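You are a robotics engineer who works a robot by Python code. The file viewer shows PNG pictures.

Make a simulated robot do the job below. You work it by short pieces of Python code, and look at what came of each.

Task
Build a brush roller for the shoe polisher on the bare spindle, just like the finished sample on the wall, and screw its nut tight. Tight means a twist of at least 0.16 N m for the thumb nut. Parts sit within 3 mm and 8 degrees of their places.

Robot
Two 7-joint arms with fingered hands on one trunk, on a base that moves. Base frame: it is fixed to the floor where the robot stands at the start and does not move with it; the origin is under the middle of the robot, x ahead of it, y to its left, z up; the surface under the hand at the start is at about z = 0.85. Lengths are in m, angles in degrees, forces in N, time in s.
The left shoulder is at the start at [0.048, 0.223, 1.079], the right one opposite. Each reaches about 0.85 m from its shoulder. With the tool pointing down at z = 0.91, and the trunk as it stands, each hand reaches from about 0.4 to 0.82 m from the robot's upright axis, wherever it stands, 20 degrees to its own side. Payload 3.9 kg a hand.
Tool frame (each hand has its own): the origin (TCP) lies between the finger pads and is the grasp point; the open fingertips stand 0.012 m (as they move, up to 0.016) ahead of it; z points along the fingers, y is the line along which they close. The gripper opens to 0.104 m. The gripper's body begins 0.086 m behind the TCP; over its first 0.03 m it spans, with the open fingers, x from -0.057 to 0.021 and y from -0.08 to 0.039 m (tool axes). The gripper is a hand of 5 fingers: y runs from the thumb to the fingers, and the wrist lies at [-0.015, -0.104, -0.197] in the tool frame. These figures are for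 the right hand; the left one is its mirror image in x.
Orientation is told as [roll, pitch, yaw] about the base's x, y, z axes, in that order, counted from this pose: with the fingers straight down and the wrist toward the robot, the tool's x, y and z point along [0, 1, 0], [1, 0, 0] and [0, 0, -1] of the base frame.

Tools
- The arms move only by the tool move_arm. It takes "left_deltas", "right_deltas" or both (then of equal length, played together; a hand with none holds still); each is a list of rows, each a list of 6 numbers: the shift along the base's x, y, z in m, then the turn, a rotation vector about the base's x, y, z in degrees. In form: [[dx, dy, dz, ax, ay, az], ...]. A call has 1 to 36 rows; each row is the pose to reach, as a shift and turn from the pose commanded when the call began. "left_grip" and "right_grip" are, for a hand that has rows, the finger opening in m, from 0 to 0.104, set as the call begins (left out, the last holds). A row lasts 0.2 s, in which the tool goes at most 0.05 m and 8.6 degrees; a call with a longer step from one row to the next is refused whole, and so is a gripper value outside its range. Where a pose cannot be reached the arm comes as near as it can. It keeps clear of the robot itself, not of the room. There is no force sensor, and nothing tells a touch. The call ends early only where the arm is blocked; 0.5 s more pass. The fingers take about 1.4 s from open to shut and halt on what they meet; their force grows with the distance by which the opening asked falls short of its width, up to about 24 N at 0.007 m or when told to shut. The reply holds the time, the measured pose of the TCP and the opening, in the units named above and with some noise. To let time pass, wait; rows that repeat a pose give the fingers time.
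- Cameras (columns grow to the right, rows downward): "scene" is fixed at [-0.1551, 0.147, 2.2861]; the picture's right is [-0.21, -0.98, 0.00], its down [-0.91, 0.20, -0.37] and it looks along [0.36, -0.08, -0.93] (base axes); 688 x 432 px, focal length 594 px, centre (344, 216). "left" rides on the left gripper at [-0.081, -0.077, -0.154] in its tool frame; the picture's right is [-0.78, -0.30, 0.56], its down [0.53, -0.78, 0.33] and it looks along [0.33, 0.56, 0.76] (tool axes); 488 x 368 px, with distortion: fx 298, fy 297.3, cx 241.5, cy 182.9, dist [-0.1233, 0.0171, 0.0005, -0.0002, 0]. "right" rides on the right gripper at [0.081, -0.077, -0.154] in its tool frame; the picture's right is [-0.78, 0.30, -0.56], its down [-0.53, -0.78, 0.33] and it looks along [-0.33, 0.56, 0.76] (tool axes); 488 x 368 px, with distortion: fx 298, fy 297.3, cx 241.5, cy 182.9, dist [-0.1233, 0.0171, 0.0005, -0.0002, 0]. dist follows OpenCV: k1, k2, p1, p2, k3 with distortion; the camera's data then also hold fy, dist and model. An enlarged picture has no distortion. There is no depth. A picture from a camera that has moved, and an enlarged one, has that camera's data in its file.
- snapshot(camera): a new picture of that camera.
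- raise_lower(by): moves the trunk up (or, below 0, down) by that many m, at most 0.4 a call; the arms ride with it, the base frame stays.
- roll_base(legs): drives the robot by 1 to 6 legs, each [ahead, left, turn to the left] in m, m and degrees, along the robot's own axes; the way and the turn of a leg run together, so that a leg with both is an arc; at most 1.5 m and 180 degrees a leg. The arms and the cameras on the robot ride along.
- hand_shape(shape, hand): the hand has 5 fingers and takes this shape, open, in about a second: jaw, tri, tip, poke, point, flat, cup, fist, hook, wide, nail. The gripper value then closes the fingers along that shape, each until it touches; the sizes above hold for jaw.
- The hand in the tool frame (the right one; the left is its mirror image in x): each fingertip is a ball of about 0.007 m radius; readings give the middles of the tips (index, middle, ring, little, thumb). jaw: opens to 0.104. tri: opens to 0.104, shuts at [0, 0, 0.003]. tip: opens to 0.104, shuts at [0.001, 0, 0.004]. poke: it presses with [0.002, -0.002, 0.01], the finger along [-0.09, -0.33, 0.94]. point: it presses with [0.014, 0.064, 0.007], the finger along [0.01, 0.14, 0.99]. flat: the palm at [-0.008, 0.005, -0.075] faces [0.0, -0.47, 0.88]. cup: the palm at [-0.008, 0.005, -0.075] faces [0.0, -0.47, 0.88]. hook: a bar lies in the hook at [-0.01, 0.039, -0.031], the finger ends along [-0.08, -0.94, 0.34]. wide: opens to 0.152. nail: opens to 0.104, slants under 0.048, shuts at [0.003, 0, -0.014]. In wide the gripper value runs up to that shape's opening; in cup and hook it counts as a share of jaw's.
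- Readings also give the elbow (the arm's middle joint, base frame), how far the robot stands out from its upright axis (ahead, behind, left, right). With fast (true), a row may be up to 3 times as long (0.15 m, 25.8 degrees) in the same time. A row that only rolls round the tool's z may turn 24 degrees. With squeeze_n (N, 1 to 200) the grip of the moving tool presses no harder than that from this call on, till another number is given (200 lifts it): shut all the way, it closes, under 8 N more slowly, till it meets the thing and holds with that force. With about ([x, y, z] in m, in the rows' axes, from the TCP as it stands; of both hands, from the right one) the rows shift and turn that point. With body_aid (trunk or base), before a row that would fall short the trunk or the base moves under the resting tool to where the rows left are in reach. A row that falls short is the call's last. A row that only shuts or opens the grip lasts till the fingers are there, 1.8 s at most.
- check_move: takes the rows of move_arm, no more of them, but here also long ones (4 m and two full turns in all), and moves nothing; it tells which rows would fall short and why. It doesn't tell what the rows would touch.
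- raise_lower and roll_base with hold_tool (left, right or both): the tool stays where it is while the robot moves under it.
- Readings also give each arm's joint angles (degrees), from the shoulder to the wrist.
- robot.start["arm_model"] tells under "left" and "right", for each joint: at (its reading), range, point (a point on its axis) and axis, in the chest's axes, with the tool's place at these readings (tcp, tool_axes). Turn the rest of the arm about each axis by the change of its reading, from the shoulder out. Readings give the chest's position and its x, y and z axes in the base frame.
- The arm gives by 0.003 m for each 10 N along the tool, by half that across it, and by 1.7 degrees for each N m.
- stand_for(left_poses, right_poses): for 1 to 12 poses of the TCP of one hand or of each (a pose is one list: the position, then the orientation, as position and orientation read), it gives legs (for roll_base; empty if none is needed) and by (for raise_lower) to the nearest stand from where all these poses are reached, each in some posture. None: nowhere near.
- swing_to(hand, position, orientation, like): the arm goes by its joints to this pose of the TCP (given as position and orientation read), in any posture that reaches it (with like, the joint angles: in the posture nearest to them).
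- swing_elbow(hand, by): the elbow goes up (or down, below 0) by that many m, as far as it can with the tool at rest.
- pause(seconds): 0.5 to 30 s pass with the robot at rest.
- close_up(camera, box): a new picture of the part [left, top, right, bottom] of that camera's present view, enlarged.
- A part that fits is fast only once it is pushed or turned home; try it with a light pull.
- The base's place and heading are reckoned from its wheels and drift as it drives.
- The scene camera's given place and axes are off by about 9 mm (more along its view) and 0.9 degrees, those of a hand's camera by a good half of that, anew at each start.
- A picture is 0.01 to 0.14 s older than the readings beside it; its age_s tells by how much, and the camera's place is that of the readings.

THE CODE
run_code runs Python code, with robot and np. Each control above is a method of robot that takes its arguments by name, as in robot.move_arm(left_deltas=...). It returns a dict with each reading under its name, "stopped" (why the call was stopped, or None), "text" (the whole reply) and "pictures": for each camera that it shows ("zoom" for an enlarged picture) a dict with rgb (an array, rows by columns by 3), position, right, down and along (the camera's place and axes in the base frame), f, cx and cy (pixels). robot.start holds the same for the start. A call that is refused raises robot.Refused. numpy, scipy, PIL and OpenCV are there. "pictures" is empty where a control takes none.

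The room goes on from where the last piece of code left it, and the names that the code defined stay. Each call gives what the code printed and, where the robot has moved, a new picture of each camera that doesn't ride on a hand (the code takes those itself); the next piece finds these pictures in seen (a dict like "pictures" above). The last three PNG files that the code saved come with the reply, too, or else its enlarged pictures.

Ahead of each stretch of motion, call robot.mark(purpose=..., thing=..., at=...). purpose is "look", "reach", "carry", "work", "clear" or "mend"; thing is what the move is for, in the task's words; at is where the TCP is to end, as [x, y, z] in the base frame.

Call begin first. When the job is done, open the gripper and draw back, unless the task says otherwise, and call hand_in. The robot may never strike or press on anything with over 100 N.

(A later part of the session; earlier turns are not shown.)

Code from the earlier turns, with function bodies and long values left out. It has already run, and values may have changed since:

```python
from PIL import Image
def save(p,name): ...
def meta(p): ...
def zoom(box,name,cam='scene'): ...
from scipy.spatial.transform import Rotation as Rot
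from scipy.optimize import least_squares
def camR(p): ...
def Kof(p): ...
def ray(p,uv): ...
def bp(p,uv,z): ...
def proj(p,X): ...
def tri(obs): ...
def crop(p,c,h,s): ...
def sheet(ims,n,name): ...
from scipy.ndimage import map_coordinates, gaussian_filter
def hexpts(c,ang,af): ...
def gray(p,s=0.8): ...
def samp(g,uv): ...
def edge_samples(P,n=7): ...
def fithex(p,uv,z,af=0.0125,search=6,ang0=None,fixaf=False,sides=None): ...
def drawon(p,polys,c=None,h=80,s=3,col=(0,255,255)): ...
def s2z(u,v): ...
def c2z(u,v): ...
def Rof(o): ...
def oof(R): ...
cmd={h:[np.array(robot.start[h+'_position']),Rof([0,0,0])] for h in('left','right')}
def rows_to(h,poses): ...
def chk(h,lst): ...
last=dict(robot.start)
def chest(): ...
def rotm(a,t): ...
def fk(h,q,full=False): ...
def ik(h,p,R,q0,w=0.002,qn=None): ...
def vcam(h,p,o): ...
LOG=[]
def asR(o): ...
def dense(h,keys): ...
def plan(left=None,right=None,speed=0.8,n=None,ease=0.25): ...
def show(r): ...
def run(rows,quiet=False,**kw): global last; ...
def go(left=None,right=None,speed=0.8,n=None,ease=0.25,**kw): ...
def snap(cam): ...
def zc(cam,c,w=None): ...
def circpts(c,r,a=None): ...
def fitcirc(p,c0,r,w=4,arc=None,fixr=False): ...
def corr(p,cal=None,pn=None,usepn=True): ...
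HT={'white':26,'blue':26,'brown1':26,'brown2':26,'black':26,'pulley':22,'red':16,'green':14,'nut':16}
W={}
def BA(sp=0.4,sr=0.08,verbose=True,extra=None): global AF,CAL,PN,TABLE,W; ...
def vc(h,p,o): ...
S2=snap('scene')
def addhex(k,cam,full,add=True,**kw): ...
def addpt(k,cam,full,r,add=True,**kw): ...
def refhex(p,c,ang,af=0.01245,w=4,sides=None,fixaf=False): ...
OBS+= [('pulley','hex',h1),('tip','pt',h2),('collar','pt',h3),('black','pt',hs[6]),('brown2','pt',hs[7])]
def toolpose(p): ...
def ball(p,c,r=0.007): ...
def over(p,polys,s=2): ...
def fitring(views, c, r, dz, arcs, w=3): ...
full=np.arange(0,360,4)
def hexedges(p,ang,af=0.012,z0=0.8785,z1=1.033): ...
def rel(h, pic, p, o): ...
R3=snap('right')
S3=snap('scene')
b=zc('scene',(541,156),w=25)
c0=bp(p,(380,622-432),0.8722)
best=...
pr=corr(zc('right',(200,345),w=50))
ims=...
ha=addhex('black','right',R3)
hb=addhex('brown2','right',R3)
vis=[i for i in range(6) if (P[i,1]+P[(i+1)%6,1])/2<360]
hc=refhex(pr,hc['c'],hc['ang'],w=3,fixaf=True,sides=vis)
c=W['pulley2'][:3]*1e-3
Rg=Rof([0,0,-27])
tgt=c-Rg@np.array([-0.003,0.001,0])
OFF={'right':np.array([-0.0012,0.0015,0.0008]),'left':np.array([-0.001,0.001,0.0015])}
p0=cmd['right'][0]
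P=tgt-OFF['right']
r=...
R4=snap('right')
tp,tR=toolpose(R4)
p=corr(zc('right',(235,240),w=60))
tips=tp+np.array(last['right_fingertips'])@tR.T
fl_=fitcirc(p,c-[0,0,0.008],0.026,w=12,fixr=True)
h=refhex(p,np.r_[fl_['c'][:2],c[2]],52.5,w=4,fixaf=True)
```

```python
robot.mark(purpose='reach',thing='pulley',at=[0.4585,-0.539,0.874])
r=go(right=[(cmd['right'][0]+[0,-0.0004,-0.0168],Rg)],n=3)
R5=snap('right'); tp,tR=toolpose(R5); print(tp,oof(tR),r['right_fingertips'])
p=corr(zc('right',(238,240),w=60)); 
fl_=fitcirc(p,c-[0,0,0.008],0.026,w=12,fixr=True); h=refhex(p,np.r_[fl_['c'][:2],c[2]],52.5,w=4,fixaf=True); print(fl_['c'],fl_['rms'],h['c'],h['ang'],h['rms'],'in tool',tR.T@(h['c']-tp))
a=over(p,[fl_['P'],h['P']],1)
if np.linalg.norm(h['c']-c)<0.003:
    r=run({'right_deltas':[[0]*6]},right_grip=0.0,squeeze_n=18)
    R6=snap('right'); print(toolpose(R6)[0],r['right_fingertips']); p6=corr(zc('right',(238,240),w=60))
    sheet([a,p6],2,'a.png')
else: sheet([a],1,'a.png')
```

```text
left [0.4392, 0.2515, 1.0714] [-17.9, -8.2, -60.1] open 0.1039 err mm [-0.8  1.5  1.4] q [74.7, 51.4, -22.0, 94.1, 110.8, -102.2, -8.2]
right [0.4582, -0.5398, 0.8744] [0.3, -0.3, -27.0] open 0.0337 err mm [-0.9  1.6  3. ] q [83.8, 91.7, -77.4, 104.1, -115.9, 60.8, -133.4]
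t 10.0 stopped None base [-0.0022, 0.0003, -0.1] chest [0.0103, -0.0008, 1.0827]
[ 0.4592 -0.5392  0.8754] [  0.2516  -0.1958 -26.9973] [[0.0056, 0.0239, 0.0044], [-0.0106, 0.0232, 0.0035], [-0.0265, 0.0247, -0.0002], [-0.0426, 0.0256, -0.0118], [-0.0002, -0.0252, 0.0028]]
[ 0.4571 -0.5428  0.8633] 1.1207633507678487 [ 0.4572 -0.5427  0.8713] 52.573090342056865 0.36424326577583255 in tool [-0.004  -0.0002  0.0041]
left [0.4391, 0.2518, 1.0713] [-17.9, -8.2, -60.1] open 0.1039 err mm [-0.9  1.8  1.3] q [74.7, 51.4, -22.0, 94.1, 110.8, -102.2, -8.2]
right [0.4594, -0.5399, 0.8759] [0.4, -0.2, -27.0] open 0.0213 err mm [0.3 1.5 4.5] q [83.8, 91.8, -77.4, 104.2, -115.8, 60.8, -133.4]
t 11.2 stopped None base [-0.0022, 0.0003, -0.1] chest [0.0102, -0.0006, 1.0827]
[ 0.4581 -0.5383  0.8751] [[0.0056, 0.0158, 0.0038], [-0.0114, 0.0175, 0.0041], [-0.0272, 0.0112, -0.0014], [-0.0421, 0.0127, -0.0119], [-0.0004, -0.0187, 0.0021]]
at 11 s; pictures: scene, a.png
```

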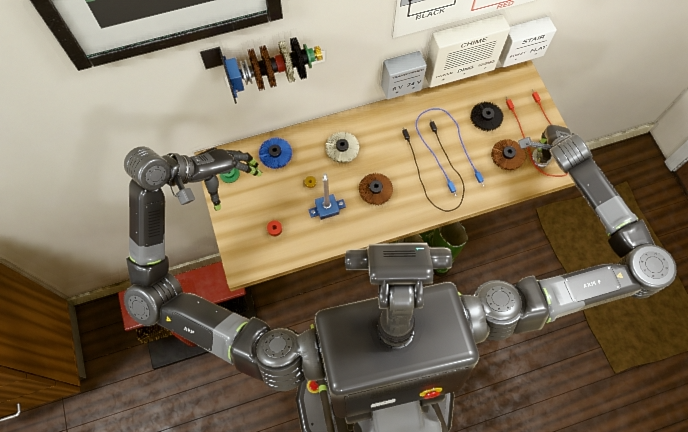

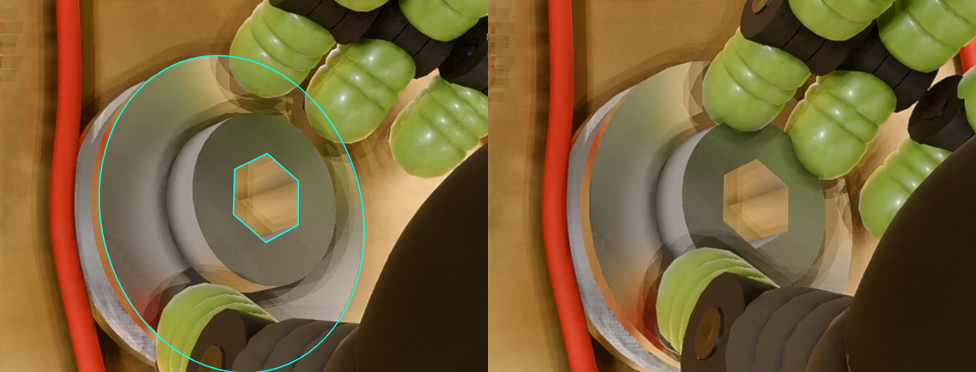

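```python
robot.mark(purpose='carry',thing='pulley onto the spindle',at=[0.44,0.052,1.0])
r=go(right=[(cmd['right'][0]+[0,0,0.02],Rg),(cmd['right'][0]+[0,0.012,0.06],Rof([0,0,-24]))],speed=0.35)
R7=snap('right'); print(toolpose(R7)[0],r['right_fingertips']); p7=corr(zc('right',(238,240),w=60))
sheet([p6,p7],2,'a.png')
```

```text
left [0.4396, 0.2513, 1.0713] [-17.9, -8.2, -60.1] open 0.1039 err mm [-0.4  1.3  1.3] q [74.7, 51.4, -22.0, 94.1, 110.8, -102.2, -8.2]
right [0.4587, -0.5284, 0.9322] [0.2, -0.1, -24.1] open 0.0128 err mm [-0.4  1.   0.8] q [87.8, 91.2, -70.9, 104.8, -110.4, 69.8, -139.7]
t 12.7 stopped None base [-0.0022, 0.0003, -0.1] chest [0.0108, -0.0011, 1.0826]
[ 0.4577 -0.5284  0.9311] [[0.0057, 0.0121, 0.0043], [-0.0117, 0.015, 0.0039], [-0.0268, 0.0078, 0.0003], [-0.0422, 0.0113, -0.0124], [0.0001, -0.0117, 0.0019]]
at 13 s; pictures: scene, a.png
```

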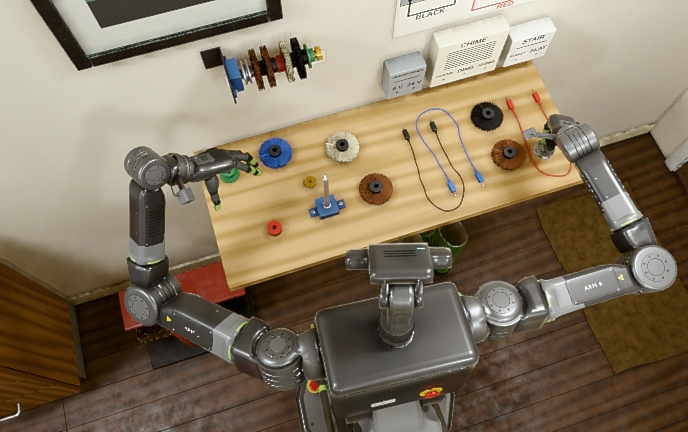

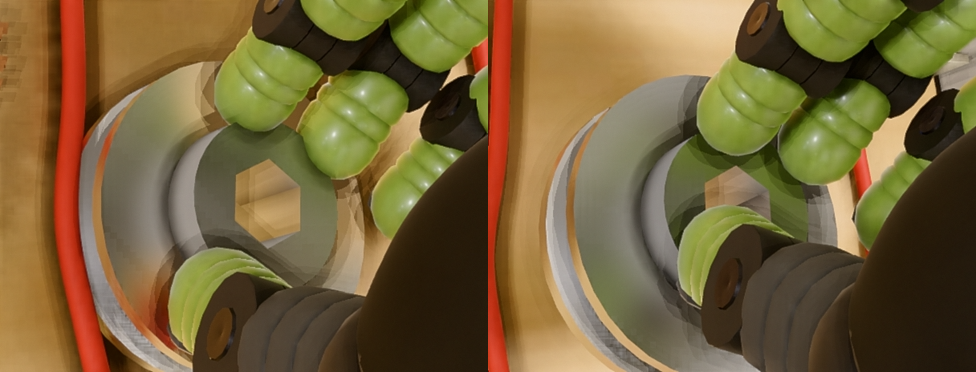

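```python
tp,tR=toolpose(R7); tips=tp+np.array(last['right_fingertips'])@tR.T
a=corr(zc('scene',(545,148),w=25)); l=corr(zc('left',proj(corr(snap('left')),tp),w=20)); b=corr(zc('right',(232,245),w=45))
sheet([over(a,[ball(a,t) for t in tips],1),a,b,l],2,'a.png'); save(R7,'b.png')
print(last['text'])
```

```text
clock: 12.7
left_position: [0.4396, 0.2513, 1.0713]
left_orientation: [-17.9, -8.2, -60.1]
left_opening: 0.1039
left_shape: jaw
left_fingertips: [[-0.0059, 0.0576, 0.0027], [0.0116, 0.0591, 0.0041], [0.0282, 0.0601, -0.0003], [0.0435, 0.0569, -0.0189], [-0.0005, -0.0589, 0.0021]]
left_joint angles: [74.7, 51.4, -22.0, 94.1, 110.8, -102.2, -8.2]
left_elbow: [0.2508, 0.4734, 1.0136]
right_position: [0.4587, -0.5284, 0.9322]
right_orientation: [0.2, -0.1, -24.1]
right_opening: 0.0128
right_shape: jaw
right_fingertips: [[0.0057, 0.0121, 0.0043], [-0.0117, 0.015, 0.0039], [-0.0268, 0.0078, 0.0003], [-0.0422, 0.0113, -0.0124], [0.0001, -0.0117, 0.0019]]
right_joint angles: [87.8, 91.2, -70.9, 104.8, -110.4, 69.8, -139.7]
right_elbow: [0.0603, -0.5461, 1.0829]
right joints allow a turn about the tool's z of: [150.0, -20.0]
trunk travel left (down, up): [-0.2, 0.191]
robot x, y, heading: [-0.0022, 0.0003, -0.1]
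stands out: [0.52, 0.415, 0.55, 0.61]
chest position: [0.0108, -0.0011, 1.0826]
chest axes: [[0.9911, 0.0001, -0.1328], [0.0, 1.0, 0.0007], [0.1328, -0.0007, 0.9911]]
at 13 s; pictures: a.png, b.png
```

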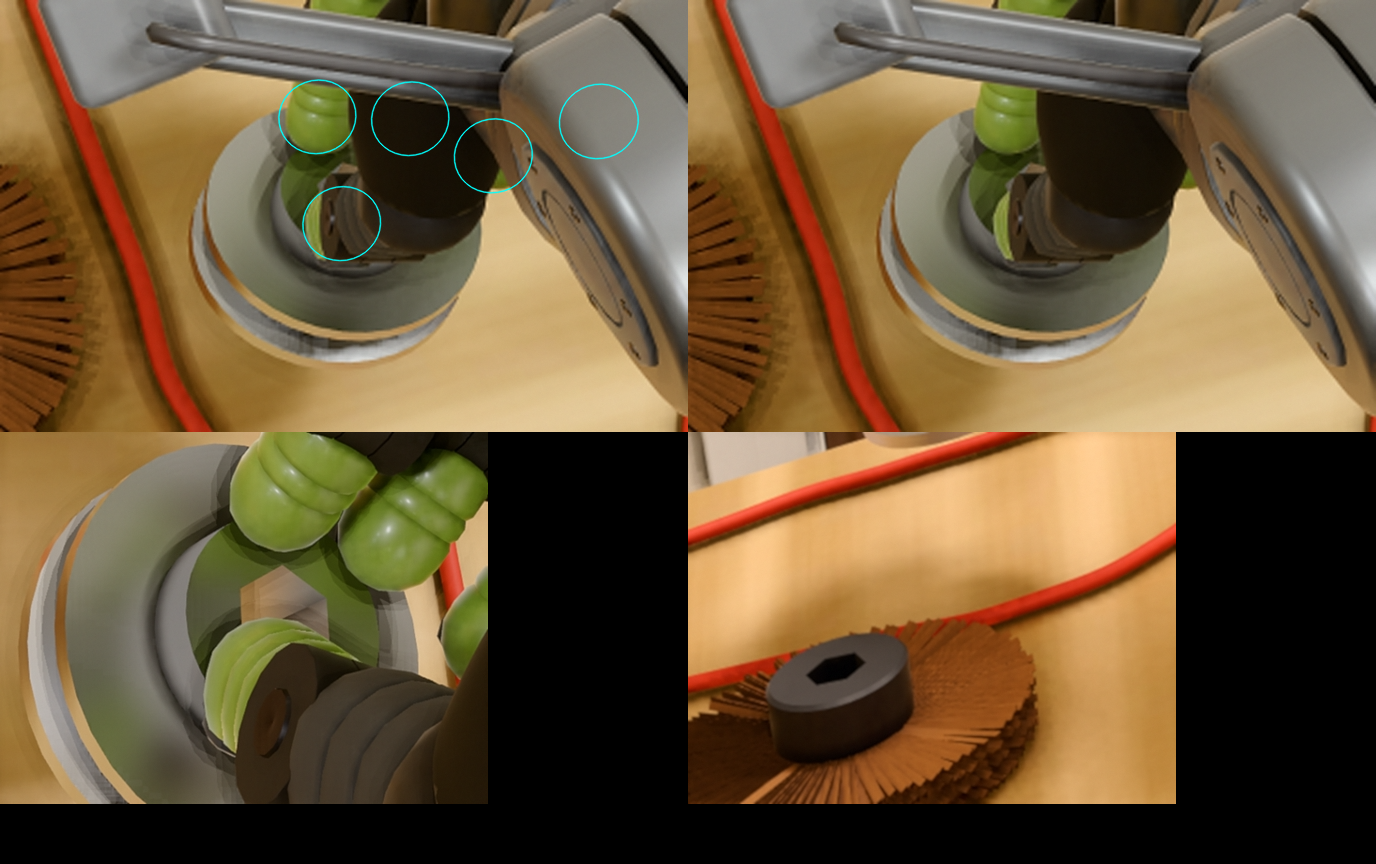

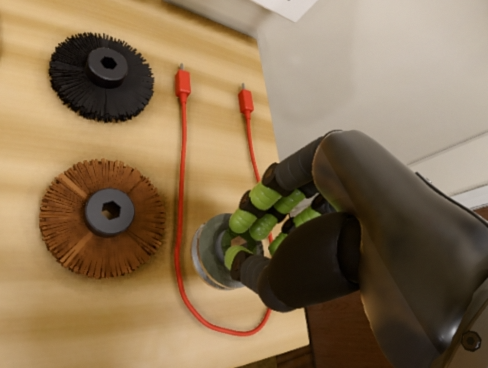

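```python
import time
def fitpose(views,X0,R0_,rings,hexang=None,ws=(6,3,2),masks=None,prior=None):
    # 6-dof fit of a turned part: rings=[(r,dz)], frame at top centre, z up; views=[(p,[arcs per ring or None],hex sides or None)]
    x=np.r_[np.array(X0)*1e3,0,0,0]
    def pose(x): return x[:3]*1e-3,Rot.from_rotvec(np.radians(x[3:])).as_matrix()@R0_
    items=[]
    for p,arcs,sides in views:
        im=np.asarray(p['rgb']).astype(float); gs=[gaussian_filter(im[...,i],0.8) for i in range(3)]; M=[];T=[]
        for (r_,dz),A in zip(rings,arcs):
            if A is None: continue
            A=np.array(A,float); M.append(circpts([0,0,-dz],r_,A)); T.append(circpts([0,0,-dz],r_,A+0.5))
        if sides is not None:
            Hh=hexpts([0,0,0],0,AF*1e-3); t=np.linspace(.15,.85,13)[:,None]
            for i in sides: a,b=Hh[i],Hh[(i+1)%6]; M.append(a+(b-a)*t); T.append(a+(b-a)*(t+.01))
        items.append((p,gs,np.vstack(M),np.vstack(T)))
    for ww in ws:
        E=[]; X,R=pose(x)
        for p,gs,M,T in items:
            P=proj(p,X+M@R.T); t=proj(p,X+T@R.T)-P; t/=np.linalg.norm(t,axis=1,keepdims=True); nr=np.c_[t[:,1],-t[:,0]]
            s=np.arange(-ww,ww+.01,0.2); q=P[:,None]+nr[:,None]*s[None,:,None]
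            d=np.sqrt(sum((samp(g,q+nr[:,None]*0.7)-samp(g,q-nr[:,None]*0.7))**2 for g in gs)); H_,W_=gs[0].shape
            ok=(P[:,0]>4)&(P[:,0]<W_-4)&(P[:,1]>4)&(P[:,1]<H_-4)&(d.max(1)>3)
            E.append((p,M[ok],(P+nr*s[d.argmax(1)][:,None])[ok],nr[ok]))
        def res(y):
            X,R=pose(y); out=[((proj(p,X+M@R.T)-e)*nr).sum(1) for p,M,e,nr in E]
            return np.concatenate(out+[y[3:]*0.01]+([prior(X,R)] if prior else []))
        o=least_squares(res,x,loss='cauchy',f_scale=0.5 if ww<4 else 1.5); x=o.x
    X,R=pose(x); return dict(X=X,R=R,rms=np.median(abs(o.fun)),inl=np.mean(abs(o.fun)<1),E=E)
def partpolys(p,X,R,rings): return [proj(p,X+circpts([0,0,-dz],r_)@R.T) for r_,dz in rings]+[proj(p,X+hexpts([0,0,0],0,AF*1e-3)@R.T)]
Rz=lambda a:Rot.from_euler('z',a,degrees=True).as_matrix()
PUL=[(0.014,0),(0.026,0.008),(0.026,0.0205)]
time.sleep(0.5)
Rn=snap('right'); print(np.abs(Rn['rgb'].astype(int)-R7['rgb'].astype(int)).mean(),Rn['age_s'],R7['age_s'])
X0=tri([(b,(283,617-432)),(a,(351,198))]); print(X0,tR.T@(X0[0]-tp))
X0=bp(b,(283,617-432),0.9225); print(tR.T@(X0-tp))
sheet([over(b,partpolys(b,X0,Rz(55.5),PUL),1),over(a,partpolys(a,X0,Rz(55.5),PUL),1),Rn],2,'a.png')
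```

```text
2.605523506177239 0.023 0.023
(array([ 0.4552, -0.5309,  0.9227]), [0.0004, 0.0004]) [-0.0033 -0.0012  0.0084]
[-0.0036 -0.0008  0.0086]
at 13 s; pictures: a.png
```

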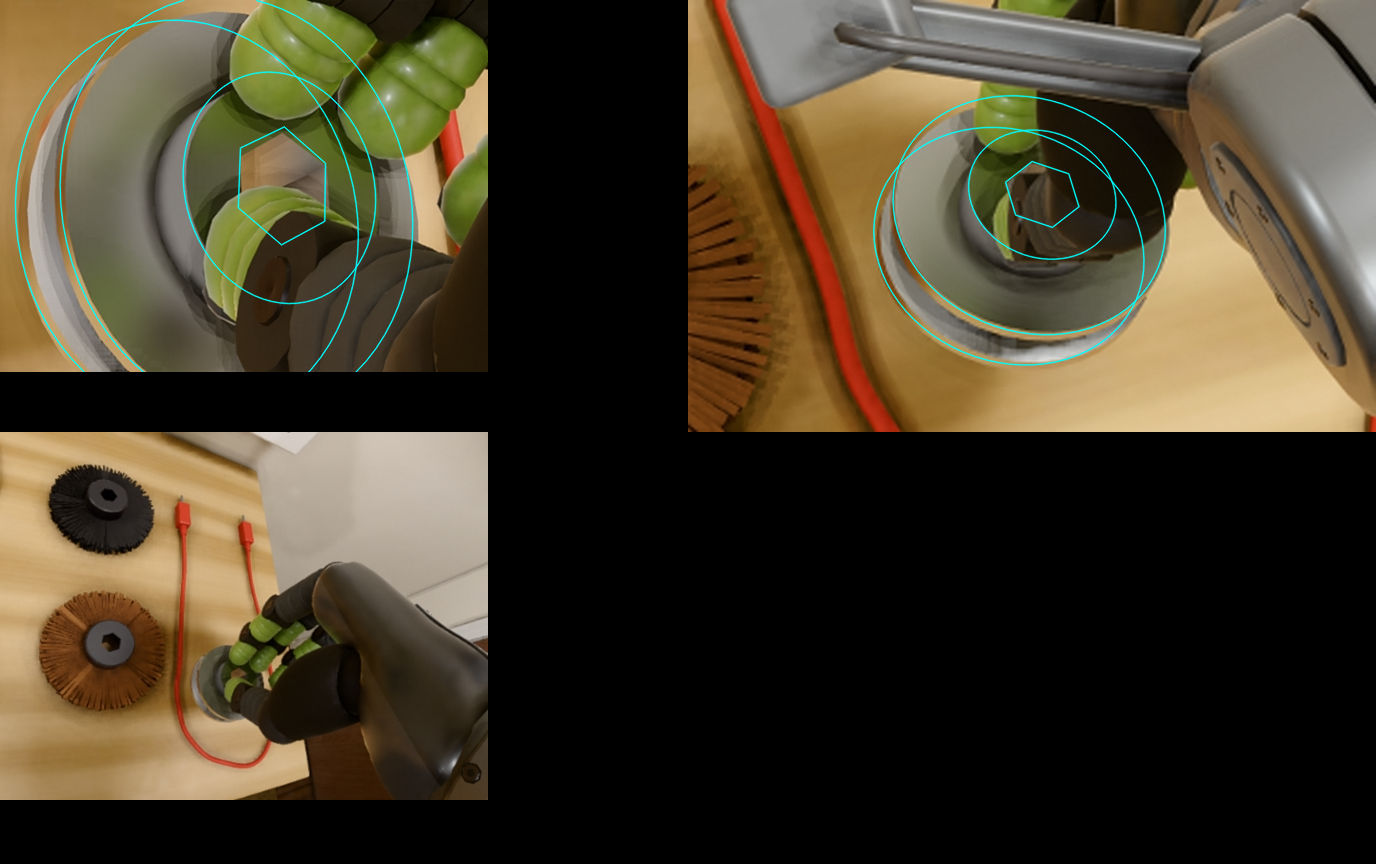

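```python
robot.mark(purpose='mend',thing='pulley slipping from the fingertips: set it down and grip its rim',at=[0.46,-0.535,0.883])
r=go(right=[(cmd['right'][0]+[0.002,-0.010,-0.047],cmd['right'][1])],n=3,ease=0.0)
R8=snap('right'); print(toolpose(R8)[0],r['right_fingertips']); p8=corr(zc('right',(238,240),w=60)); s8=corr(zc('scene',(545,150)))
sheet([R8,p8,s8],2,'a.png')
```

```text
left [0.4397, 0.2511, 1.0713] [-17.9, -8.2, -60.1] open 0.1039 err mm [-0.3  1.1  1.3] q [74.7, 51.4, -22.0, 94.1, 110.8, -102.2, -8.2]
right [0.4597, -0.5385, 0.8853] [0.3, 0.0, -24.1] open 0.0128 err mm [-1.4  0.9  0.9] q [82.8, 91.9, -74.6, 103.3, -112.9, 61.0, -138.2]
t 13.7 stopped None base [-0.0022, 0.0003, -0.1] chest [0.0108, -0.0013, 1.0826]
[ 0.4602 -0.5389  0.8848] [[0.0057, 0.0121, 0.0043], [-0.0117, 0.015, 0.0039], [-0.0268, 0.0078, 0.0003], [-0.0422, 0.0113, -0.0124], [0.0001, -0.0117, 0.0019]]
at 14 s; pictures: scene, a.png
```

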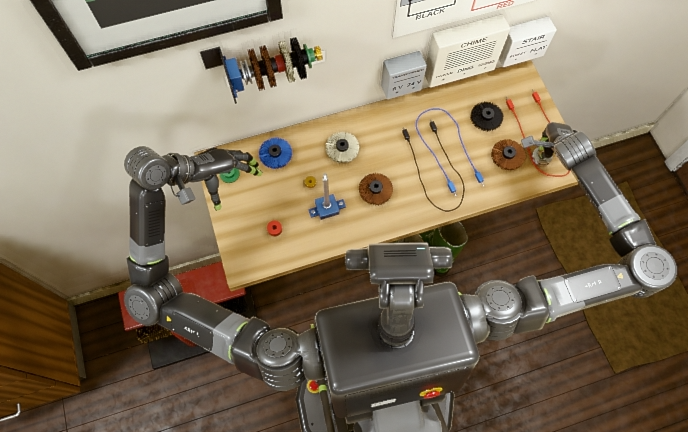

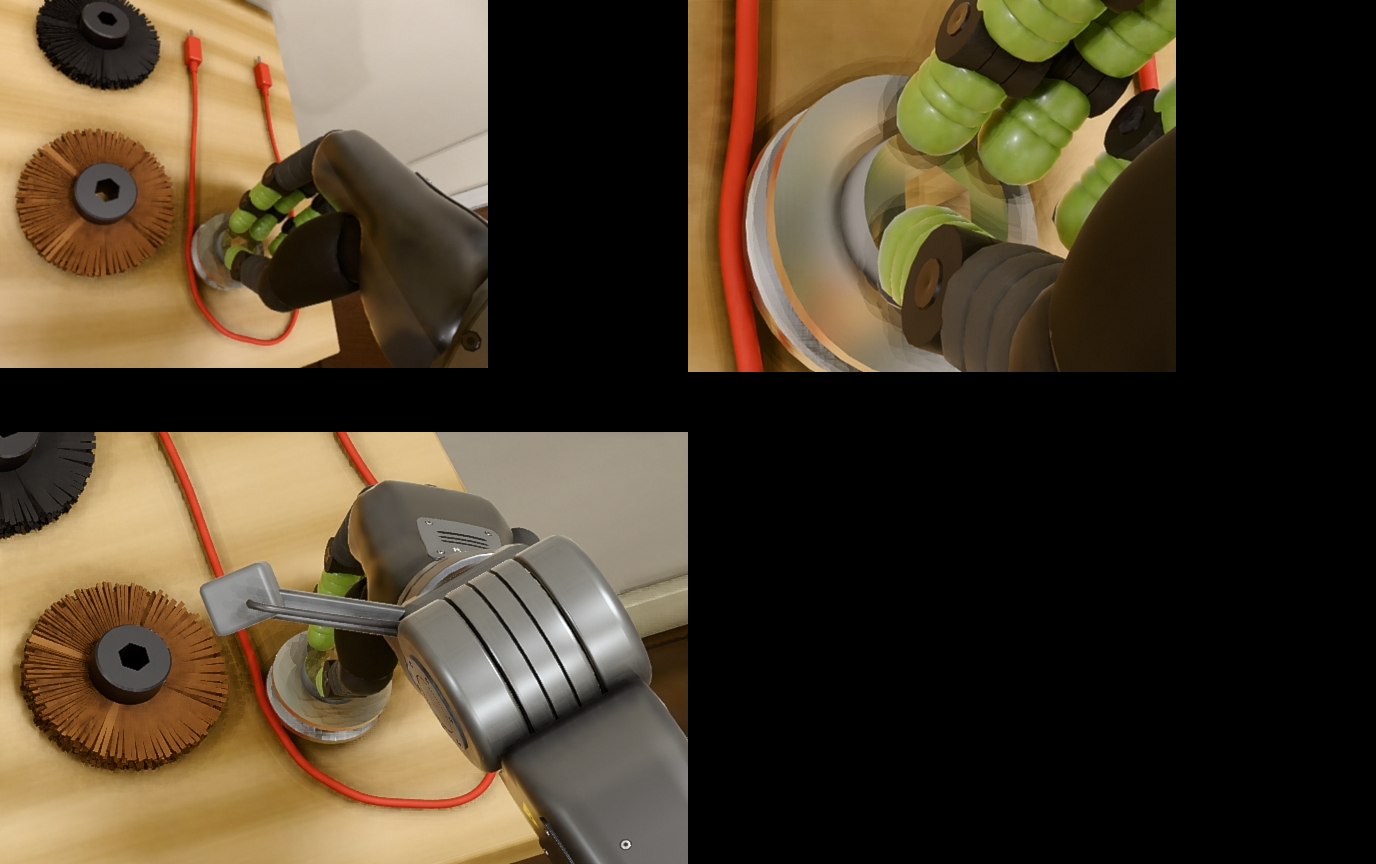

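```python
p0=cmd['right'][0]
r=go(right=[(p0+[0.022,-0.009,0.0],cmd['right'][1]),(p0+[0.028,-0.012,-0.0045],cmd['right'][1])],n=3,ease=0.1)
r=robot.hand_shape(shape='tri',hand='right'); last=r; LOG.append(r); show(r); print(r['right_fingertips'])
R9=snap('right'); tp,tR=toolpose(R9); print(tp); p9=corr(zc('right',(232,243),w=60)); s9=corr(zc('scene',(545,148),w=25))
c=tp+tR@np.array([-0.0035,-0.001,0]); c[2]=0.8713
f=fitpose([(p9,[full,full,None],range(6))],c,Rz(55.5),PUL,ws=(12,6,3,2),prior=lambda X,R:np.r_[(X[2]-0.8713)*1e4,R[:2,2]*300])
print(f['X'],Rot.from_matrix(f['R']).as_euler('xyz',degrees=True),f['rms'],f['inl'])
sheet([over(p9,partpolys(p9,f['X'],f['R'],PUL),1),over(s9,partpolys(s9,f['X'],f['R'],PUL),1),R9],2,'a.png')
```

```text
left [0.4395, 0.2516, 1.0713] [-17.9, -8.2, -60.1] open 0.1039 err mm [-0.5  1.6  1.3] q [74.7, 51.4, -22.0, 94.2, 110.8, -102.2, -8.2]
right [0.4901, -0.5494, 0.8827] [0.3, -0.1, -24.1] open 0.0126 err mm [1.  2.  2.8] q [82.5, 86.9, -73.7, 95.8, -112.4, 60.7, -141.5]
t 14.7 stopped None base [-0.0022, 0.0003, -0.1] chest [0.0106, -0.0007, 1.0827]
left [0.4399, 0.2512, 1.0712] [-17.9, -8.2, -60.1] open 0.1039 err mm [-0.1  1.2  1.2] q [74.7, 51.4, -22.0, 94.1, 110.8, -102.2, -8.2]
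right [0.4895, -0.5519, 0.8808] [0.2, 0.0, -24.1] open 0.097 err mm [ 0.4 -0.5  0.9] q [82.5, 87.0, -73.8, 95.9, -112.6, 60.6, -141.4]
t 15.6 stopped None base [-0.0022, 0.0003, -0.1] chest [0.0103, 0.0, 1.0836]
[[0.0097, 0.0559, 0.004], [-0.009, 0.0573, 0.0053], [-0.0249, -0.0077, -0.0523], [-0.0358, -0.0088, -0.0567], [-0.0001, -0.0545, 0.0036]]
[ 0.4892 -0.551   0.8798]
[ 0.4858 -0.5556  0.8693] [-0.021   0.0512 59.6081] 0.2178007631118059 0.9182879377431906
at 16 s; pictures: scene, a.png
```

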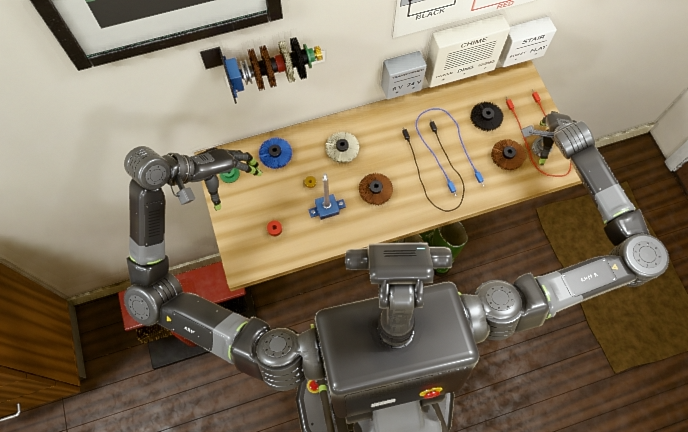

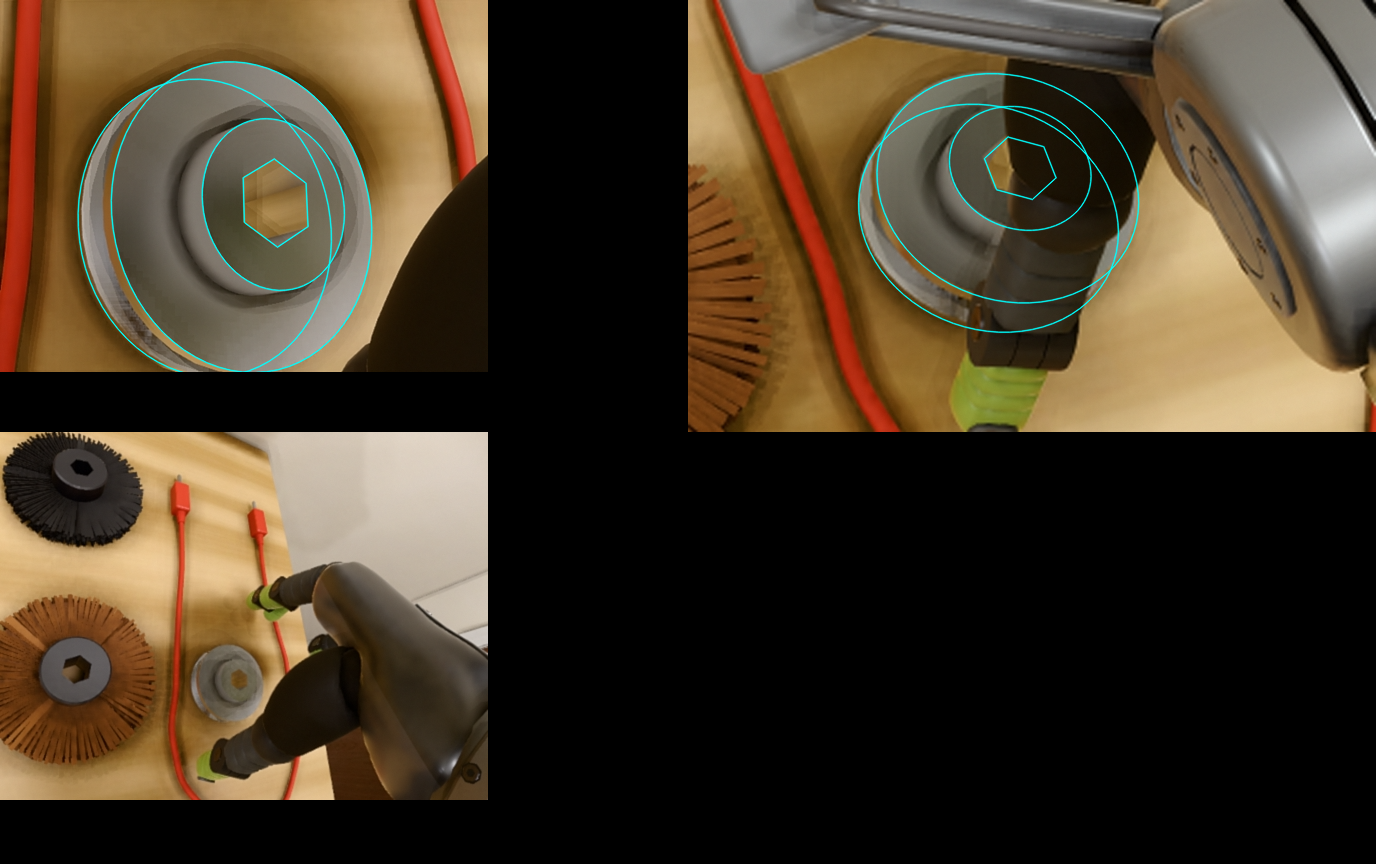

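```python
Rg=cmd['right'][1]; p0=cmd['right'][0]
robot.mark(purpose='reach',thing='pulley, by its rim',at=[0.485,-0.555,0.862])
r=go(right=[(p0+[-0.0035,-0.003,-0.005],Rg),(p0+[-0.0044,-0.0038,-0.0185],Rg)],n=4,right_grip=0.066)
Ra=snap('right'); tp,tR=toolpose(Ra); print(tp,oof(tR),r['right_fingertips']); pa=corr(zc('right',(245,235),w=70))
f2=fitpose([(pa,[full,full,None],range(6))],f['X'],f['R'],PUL,ws=(12,6,3,2)); print(f2['X'],Rot.from_matrix(f2['R']).as_euler('xyz',degrees=True),f2['rms'],f2['inl'],tR.T@(f2['X']-tp))
tips=tp+np.array(last['right_fingertips'])@tR.T
Image.fromarray(over(pa,partpolys(pa,f2['X'],f2['R'],PUL)+[ball(pa,t) for t in tips[[0,1,4]]],2)).save('a.png')
```

```text
left [0.4397, 0.2513, 1.0712] [-17.9, -8.2, -60.1] open 0.1039 err mm [-0.3  1.3  1.2] q [74.7, 51.4, -22.0, 94.1, 110.8, -102.2, -8.2]
right [0.4845, -0.5538, 0.8626] [0.2, 0.0, -24.1] open 0.0667 err mm [-0.2  1.4  1.2] q [80.4, 87.8, -75.1, 96.3, -113.3, 57.4, -140.3]
t 17.5 stopped None base [-0.0022, 0.0003, -0.1] chest [0.0101, 0.0001, 1.0836]
[ 0.4839 -0.5528  0.8636] [  0.2566   0.1618 -24.0835] [[0.0077, 0.0411, 0.004], [-0.0092, 0.0386, 0.0039], [-0.0253, -0.0068, -0.0561], [-0.0374, -0.008, -0.0614], [-0.0009, -0.0397, 0.0029]]
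[ 0.4851 -0.5548  0.8712] [ 0.0163  0.0096 58.8823] 0.2244392165491243 0.9230769230769231 [-0.0013  0.0019 -0.0076]
at 18 s; pictures: scene, a.png
```

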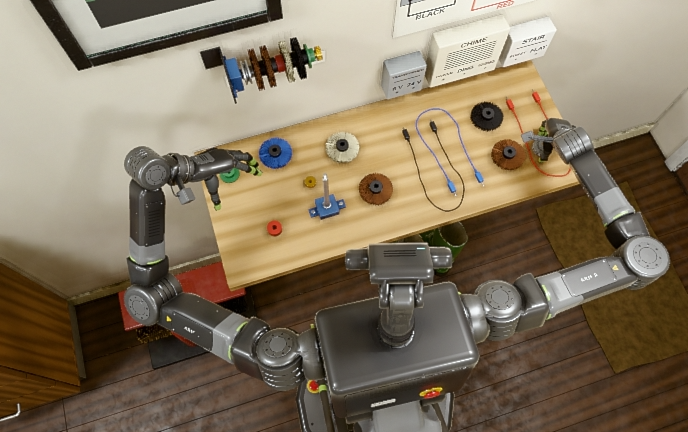

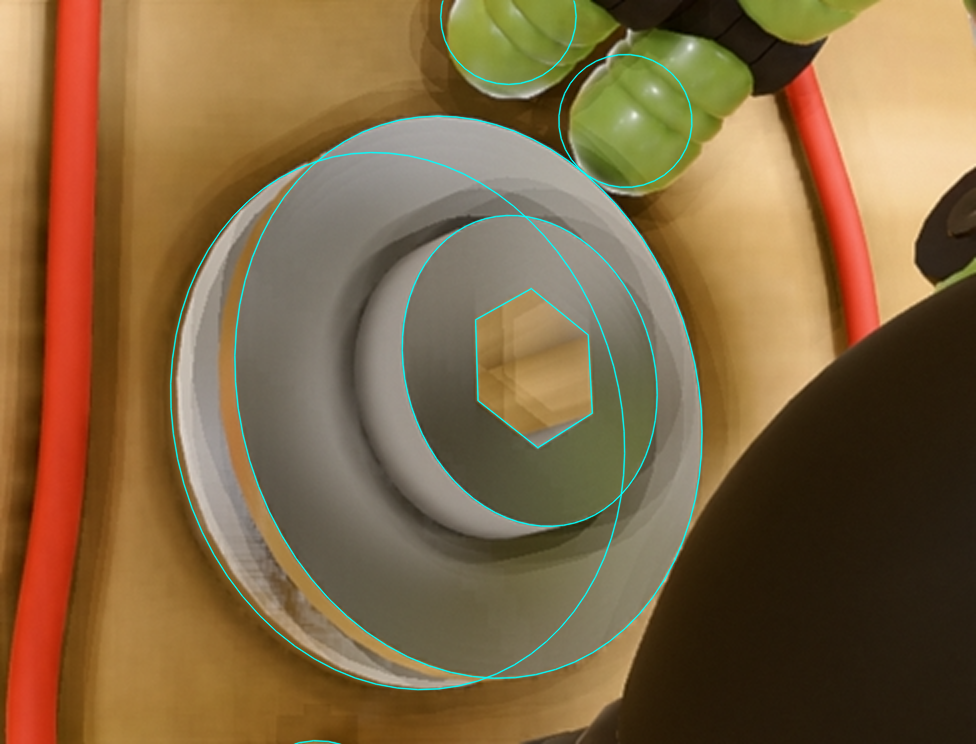

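```python
r=go(right=[(cmd['right'][0]+[0,0,-0.002],Rg)],n=1,ease=0,right_grip=0.0,squeeze_n=14)
print(r['right_fingertips'])
def inhand(h,rings,arcs,sides,X,R,ws=(10,5,3,2),w=70,ctr=None):
    P=snap(h); tp,tR=toolpose(P); Xw=tp+tR@X; p=corr(zc(h,proj(corr(P),Xw+[0,0,-0.008]) if ctr is None else ctr,w=w))
    f=fitpose([(p,arcs,sides)],Xw,tR@R,rings,ws=ws)
    f.update(Xt=tR.T@(f['X']-tp),Rt=tR.T@f['R'],p=p,P=P,tp=tp,tR=tR,im=over(p,partpolys(p,f['X'],f['R'],rings),1))
    print('part',f['X'],np.round(Rot.from_matrix(f['R']).as_euler('xyz',degrees=True),1),'in tool',np.round(f['Xt']*1e3,1),'rms',round(f['rms'],2),'inl',round(f['inl'],2),'| tool',tp,np.round(oof(tR),2))
    return f
g0=inhand('right',PUL,[full,full,None],range(6),tR.T@(f2['X']-tp)-[0,0,0.002],tR.T@f2['R'])
robot.mark(purpose='carry',thing='pulley onto the spindle',at=[0.44,0.052,1.0])
r=go(right=[(cmd['right'][0]+[0,0,0.015],Rg),(cmd['right'][0]+[0,0.006,0.04],Rof([0,0,-22]))],speed=0.35)
print(r['right_fingertips'])
g1=inhand('right',PUL,[full,full,None],range(6),g0['Xt'],g0['Rt'])
sheet([g0['im'],g1['im']],2,'a.png')
```

```text
left [0.4396, 0.2515, 1.0713] [-17.9, -8.2, -60.1] open 0.1039 err mm [-0.4  1.5  1.3] q [74.7, 51.4, -22.0, 94.1, 110.8, -102.2, -8.2]
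right [0.4841, -0.5541, 0.8617] [0.2, -0.2, -24.1] open 0.0537 err mm [-0.6  1.1  2.3] q [80.2, 87.8, -75.1, 96.3, -113.6, 57.1, -140.1]
t 18.3 stopped None base [-0.0022, 0.0003, -0.1] chest [0.01, 0.0004, 1.0837]
[[0.0079, 0.0321, 0.0041], [-0.0087, 0.0314, 0.0046], [-0.0249, -0.0078, -0.0544], [-0.0374, -0.008, -0.0614], [-0.0007, -0.0367, 0.003]]
part [ 0.4746 -0.5253  0.9121] [-3.9  1.3  6.4] in tool [ 21.  -19.9 -48.9] rms 1.32 inl 0.44 | tool [ 0.4842 -0.5524  0.8631] [  0.27  -0.03 -24.2 ]
left [0.4398, 0.2512, 1.0712] [-17.9, -8.2, -60.1] open 0.1039 err mm [-0.2  1.2  1.2] q [74.7, 51.4, -22.0, 94.1, 110.8, -102.2, -8.2]
right [0.4836, -0.5471, 0.9013] [0.1, 0.2, -22.2] open 0.0425 err mm [-1.1  2.1  1.9] q [83.2, 87.8, -71.2, 96.9, -110.2, 63.2, -144.7]
t 19.6 stopped None base [-0.0022, 0.0003, -0.1] chest [0.0102, 0.0001, 1.0836]
[[0.0094, 0.0271, 0.0045], [-0.009, 0.0271, 0.0036], [-0.0241, -0.0067, -0.062], [-0.0361, -0.0069, -0.0674], [-0.001, -0.032, 0.0036]]
part [ 0.4732 -0.5192  0.9496] [-0.5  5.6  6.6] in tool [ 21.7 -19.6 -49.7] rms 1.09 inl 0.47 | tool [ 0.4831 -0.5465  0.8997] [  0.15   0.26 -22.07]
at 20 s; pictures: scene, a.png
```

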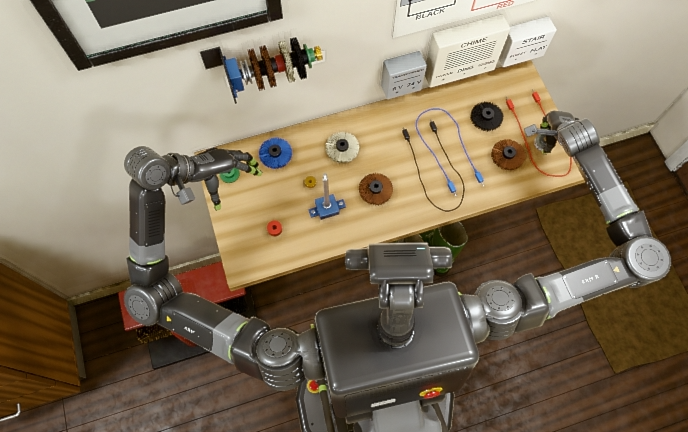

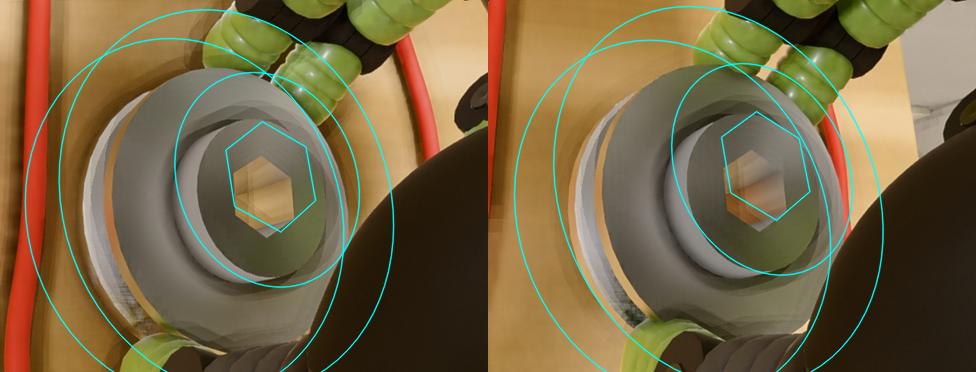

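```python
def coarse(p,X,R,rings,arcs,sides,rng=30,step=2):
    # search an image shift with the strongest edges along the model, return the shifted place
    im=np.asarray(p['rgb']).astype(float); gs=[gaussian_filter(im[...,i],1.5) for i in range(3)]; M=[];T=[]
    for (r_,dz),A in zip(rings,arcs):
        if A is None: continue
        A=np.array(A,float); M.append(circpts([0,0,-dz],r_,A)); T.append(circpts([0,0,-dz],r_,A+0.5))
    if sides is not None:
        Hh=hexpts([0,0,0],0,AF*1e-3); t=np.linspace(.15,.85,13)[:,None]
        for i in sides: a,b=Hh[i],Hh[(i+1)%6]; M.append(a+(b-a)*t); T.append(a+(b-a)*(t+.01))
    M=np.vstack(M);T=np.vstack(T); P=proj(p,X+M@R.T); t=proj(p,X+T@R.T)-P; t/=np.linalg.norm(t,axis=1,keepdims=True); nr=np.c_[t[:,1],-t[:,0]]
    s=np.arange(-rng,rng+1,step); D=np.array(np.meshgrid(s,s)).reshape(2,-1).T; q=P[None]+D[:,None]
    d=np.sqrt(sum((samp(g,q+nr*1.5)-samp(g,q-nr*1.5))**2 for g in gs)); sc=np.sqrt(np.minimum(d,40)).mean(1)
    uv=proj(p,X)+D[sc.argmax()]; return bp(p,uv,X[2])
def inhand(h,rings,arcs,sides,X,R,ws=(4,3,2),w=70,ctr=None,extra=[]):
    P=snap(h); tp,tR=toolpose(P); Xw=tp+tR@X; p=corr(zc(h,proj(corr(P),Xw+[0,0,-0.008]) if ctr is None else ctr,w=w))
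    Xw=coarse(p,Xw,tR@R,rings,arcs,sides)
    f=fitpose([(p,arcs,sides)]+extra,Xw,tR@R,rings,ws=ws)
    f.update(Xt=tR.T@(f['X']-tp),Rt=tR.T@f['R'],p=p,P=P,tp=tp,tR=tR,im=over(p,partpolys(p,f['X'],f['R'],rings),1))
    print('part',f['X'],np.round(Rot.from_matrix(f['R']).as_euler('xyz',degrees=True),1),'in tool',np.round(f['Xt']*1e3,1),'rms',round(f['rms'],2),'inl',round(f['inl'],2),'| tool',tp,np.round(oof(tR),2))
    return f
g1=inhand('right',PUL,[full,full,None],range(6),np.array([0,-0.001,-0.007]),toolpose(Ra)[1].T@f2['R'],w=55)
Image.fromarray(over(g1['p'],partpolys(g1['p'],g1['X'],g1['R'],PUL),2)).save('a.png')
```

```text
part [ 0.4805 -0.547   0.9083] [ 0.7  2.4 62. ] in tool [-1.3 -2.3 -8.5] rms 0.3 inl 0.86 | tool [ 0.4831 -0.5465  0.8997] [  0.15   0.26 -22.07]
at 20 s; pictures: a.png
```

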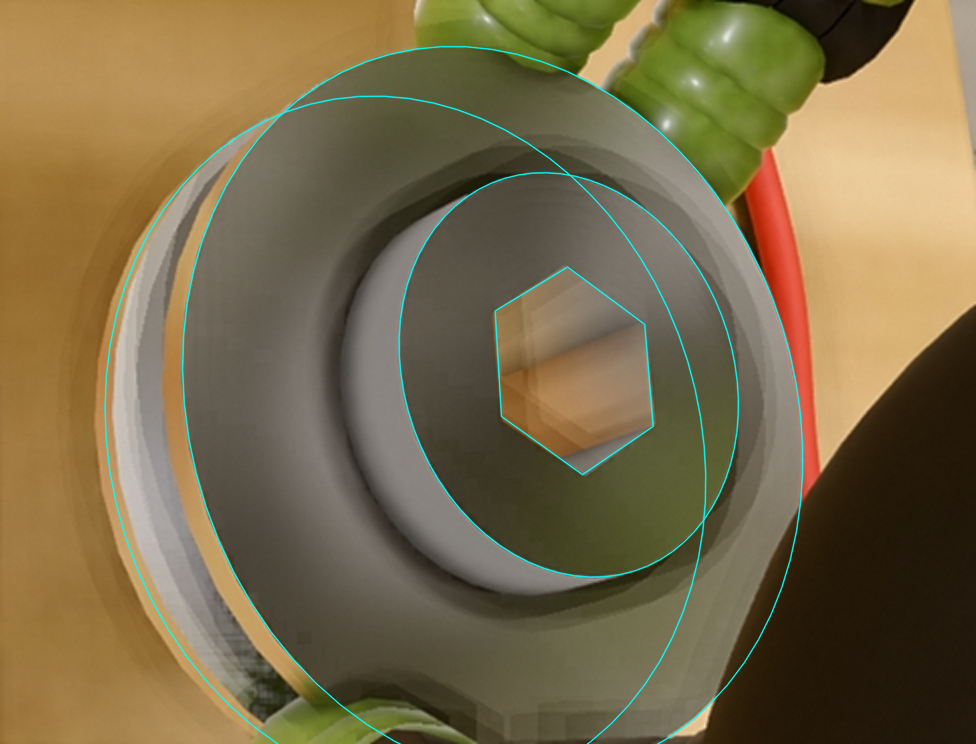

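```python
SPA=5.0
def spxy(): return W['tip'][:2]*1e-3
def toolfor(g,ztop,yawnear,dxy=(0,0)):
    best=None
    for k in range(6):
        Rt=Rz(SPA+60*k)@g['Rt'].T; y=oof(Rt)[2]
        if best is None or abs(y-yawnear)<abs(best[0]-yawnear): best=(y,Rt)
    Rt=best[1]; return np.r_[spxy()+dxy,ztop]-Rt@g['Xt'],Rt
P,Rt=toolfor(g1,1.0546+0.022+0.045,42); print(P,oof(Rt))
OFF['right']=np.array([-0.0008,0.0015,0.001]); ROFF={'right':Rot.from_rotvec(np.radians([0.2,0,0])).as_matrix(),'left':np.eye(3)}
rows=plan(right=[([0.482,-0.49,0.975],[0,0,-15]),([0.46,-0.2,1.10],[0,0,20]),(P-OFF['right'],ROFF['right'].T@Rt)],speed=0.85)
t=robot.check_move(**rows)['text']; print(t,len(rows['right_deltas']))
if 'every row' in t:
    r=run(rows); print(r['right_fingertips'])
    g2=inhand('right',PUL,[full,full,None],range(6),g1['Xt'],g1['Rt'],w=55)
    Lb=snap('left'); sheet([g2['im'],g2['P'],Lb],3,'a.png')
```

```text
[0.4407 0.0545 1.1131] [ 2.4436 -0.6395 40.9048]
every row is in reach
right fingertips at the last pose, as now bent (base frame): [[0.455, 0.079, 1.11], [0.467, 0.065, 1.109], [0.453, 0.029, 1.174], [0.461, 0.02, 1.18], [0.417, 0.034, 1.11]] 20
left [0.4383, 0.2549, 1.0697] [-17.9, -8.1, -60.0] open 0.1039 err mm [-1.7  4.9 -0.3] q [74.5, 51.5, -21.9, 94.6, 110.9, -102.0, -8.0]
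right [0.4416, 0.0569, 1.1146] [2.3, -0.4, 40.7] open 0.0423 err mm [0.1 3.9 2.5] q [112.3, 16.4, -63.9, 98.0, -95.7, 88.9, -136.2]
t 25.0 stopped None base [-0.0022, 0.0003, -0.1] chest [0.0102, 0.0012, 1.0821]
[[0.0093, 0.0261, 0.0038], [-0.009, 0.0265, 0.0046], [-0.0255, -0.0041, -0.0661], [-0.0374, -0.0047, -0.0712], [0.0008, -0.032, 0.0026]]
part [0.44   0.0548 1.1229] [  0.4  -0.  126. ] in tool [-0.7 -2.2 -8.6] rms 0.28 inl 0.89 | tool [0.4411 0.0571 1.1143] [ 2.3  -0.32 40.77]
at 25 s; pictures: scene, a.png
```

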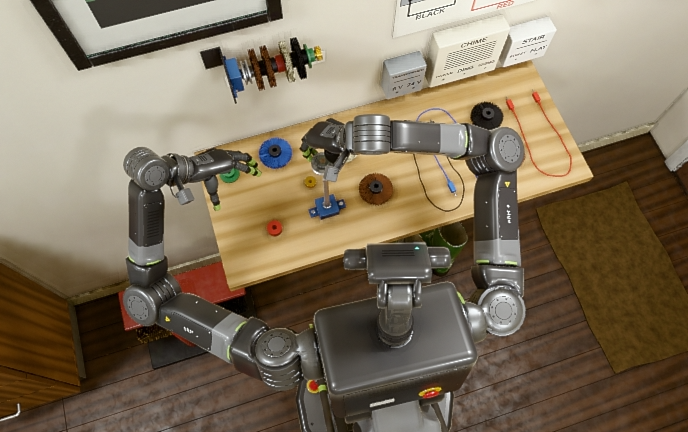

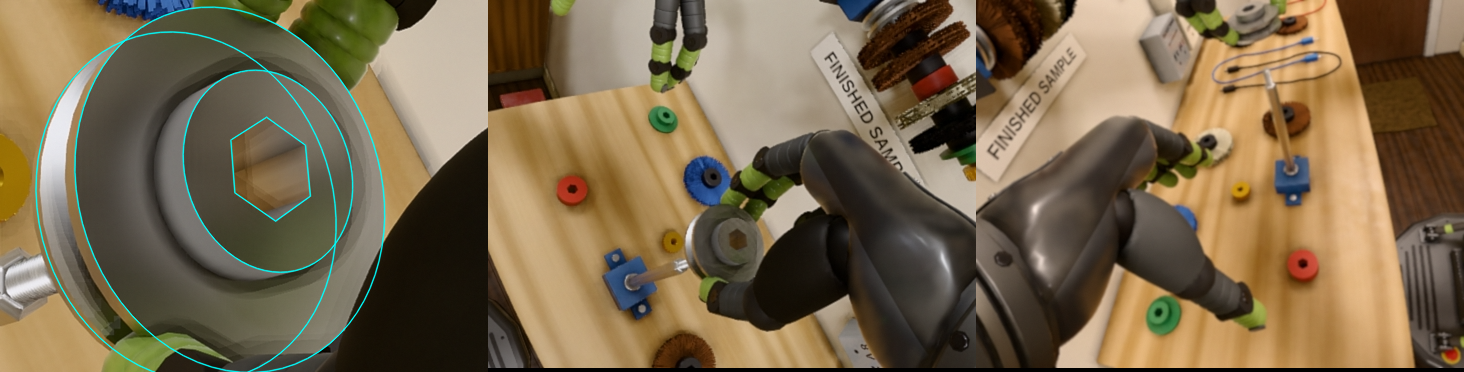

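```python
def addhex(k,cam,full_,add=True,sides=None,search=8):
    c=W[k][:3]*1e-3; uv=proj(corr(full_),c); p=zc(cam,uv); pc=corr(p)
    X=coarse(pc,c,Rz(W[k][3]),[],[],range(6) if sides is None else sides,rng=24,step=2)
    h=refhex(pc,X,W[k][3],w=3,sides=sides,fixaf=sides is not None); print(k,cam,np.round((h['c']-c)*1e3,2),round(h['ang'],1),round(h['af']*1e3,2),round(h['rms'],2))
    if add and h['rms']<0.5: OBS.append((k,'hex',h))
    return h
def addpt(k,cam,full_,r,add=True,arc=None,rng=24):
    c=W[k][:3]*1e-3; uv=proj(corr(full_),c); p=zc(cam,uv); pc=corr(p)
    X=coarse(pc,c,np.eye(3),[(r,0)],[full if arc is None else arc],None,rng=rng,step=1.5)
    h=fitcirc(pc,X,r,w=2,arc=arc,fixr=True); print(k,cam,np.round((h['c']-c)*1e3,2),round(h['rms'],2))
    if add and h['rms']<0.6: OBS.append((k,'pt',h))
    return h
Rb_=g2['P']
hs=[addhex('red','right',Rb_),addhex('green','right',Rb_),addhex('blue','right',Rb_),addpt('nut','right',Rb_,0.015),addpt('collar','right',Rb_,0.0108),
    addhex('red','left',Lb),addhex('green','left',Lb),addpt('nut','left',Lb,0.015),addpt('collar','left',Lb,0.0108),addpt('tip','left',Lb,0.0029)]
sheet([drawon(h['p'],[h['P']],h=80,s=2) for h in hs],5,'a.png')
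pl=zc('left',(272,35),w=55); pt=zc('right',(195,265),w=35)
sheet([pl,pt],2,'b.png')
```

```text
red right [ 0.49 -0.11  0.  ] 34.9 12.51 0.03
green right [ 0.14 -0.29  0.  ] 10.5 12.47 0.02
blue right [-0.04 -0.1   0.  ] 5.0 12.47 0.02
nut right [ 0.21 -0.1   0.  ] 0.42
collar right [0.98 0.   0.  ] 1.06
red left [-0.14 -0.37  0.  ] 34.6 12.44 0.1
green left [ 0.04 -0.8   0.  ] 10.2 12.4 0.15
nut left [-0.59 -0.47  0.  ] 0.21
collar left [-0.57 -0.37  0.  ] 0.72
tip left [4.7  5.75 0.  ] 1.31
at 25 s; pictures: a.png, b.png
```

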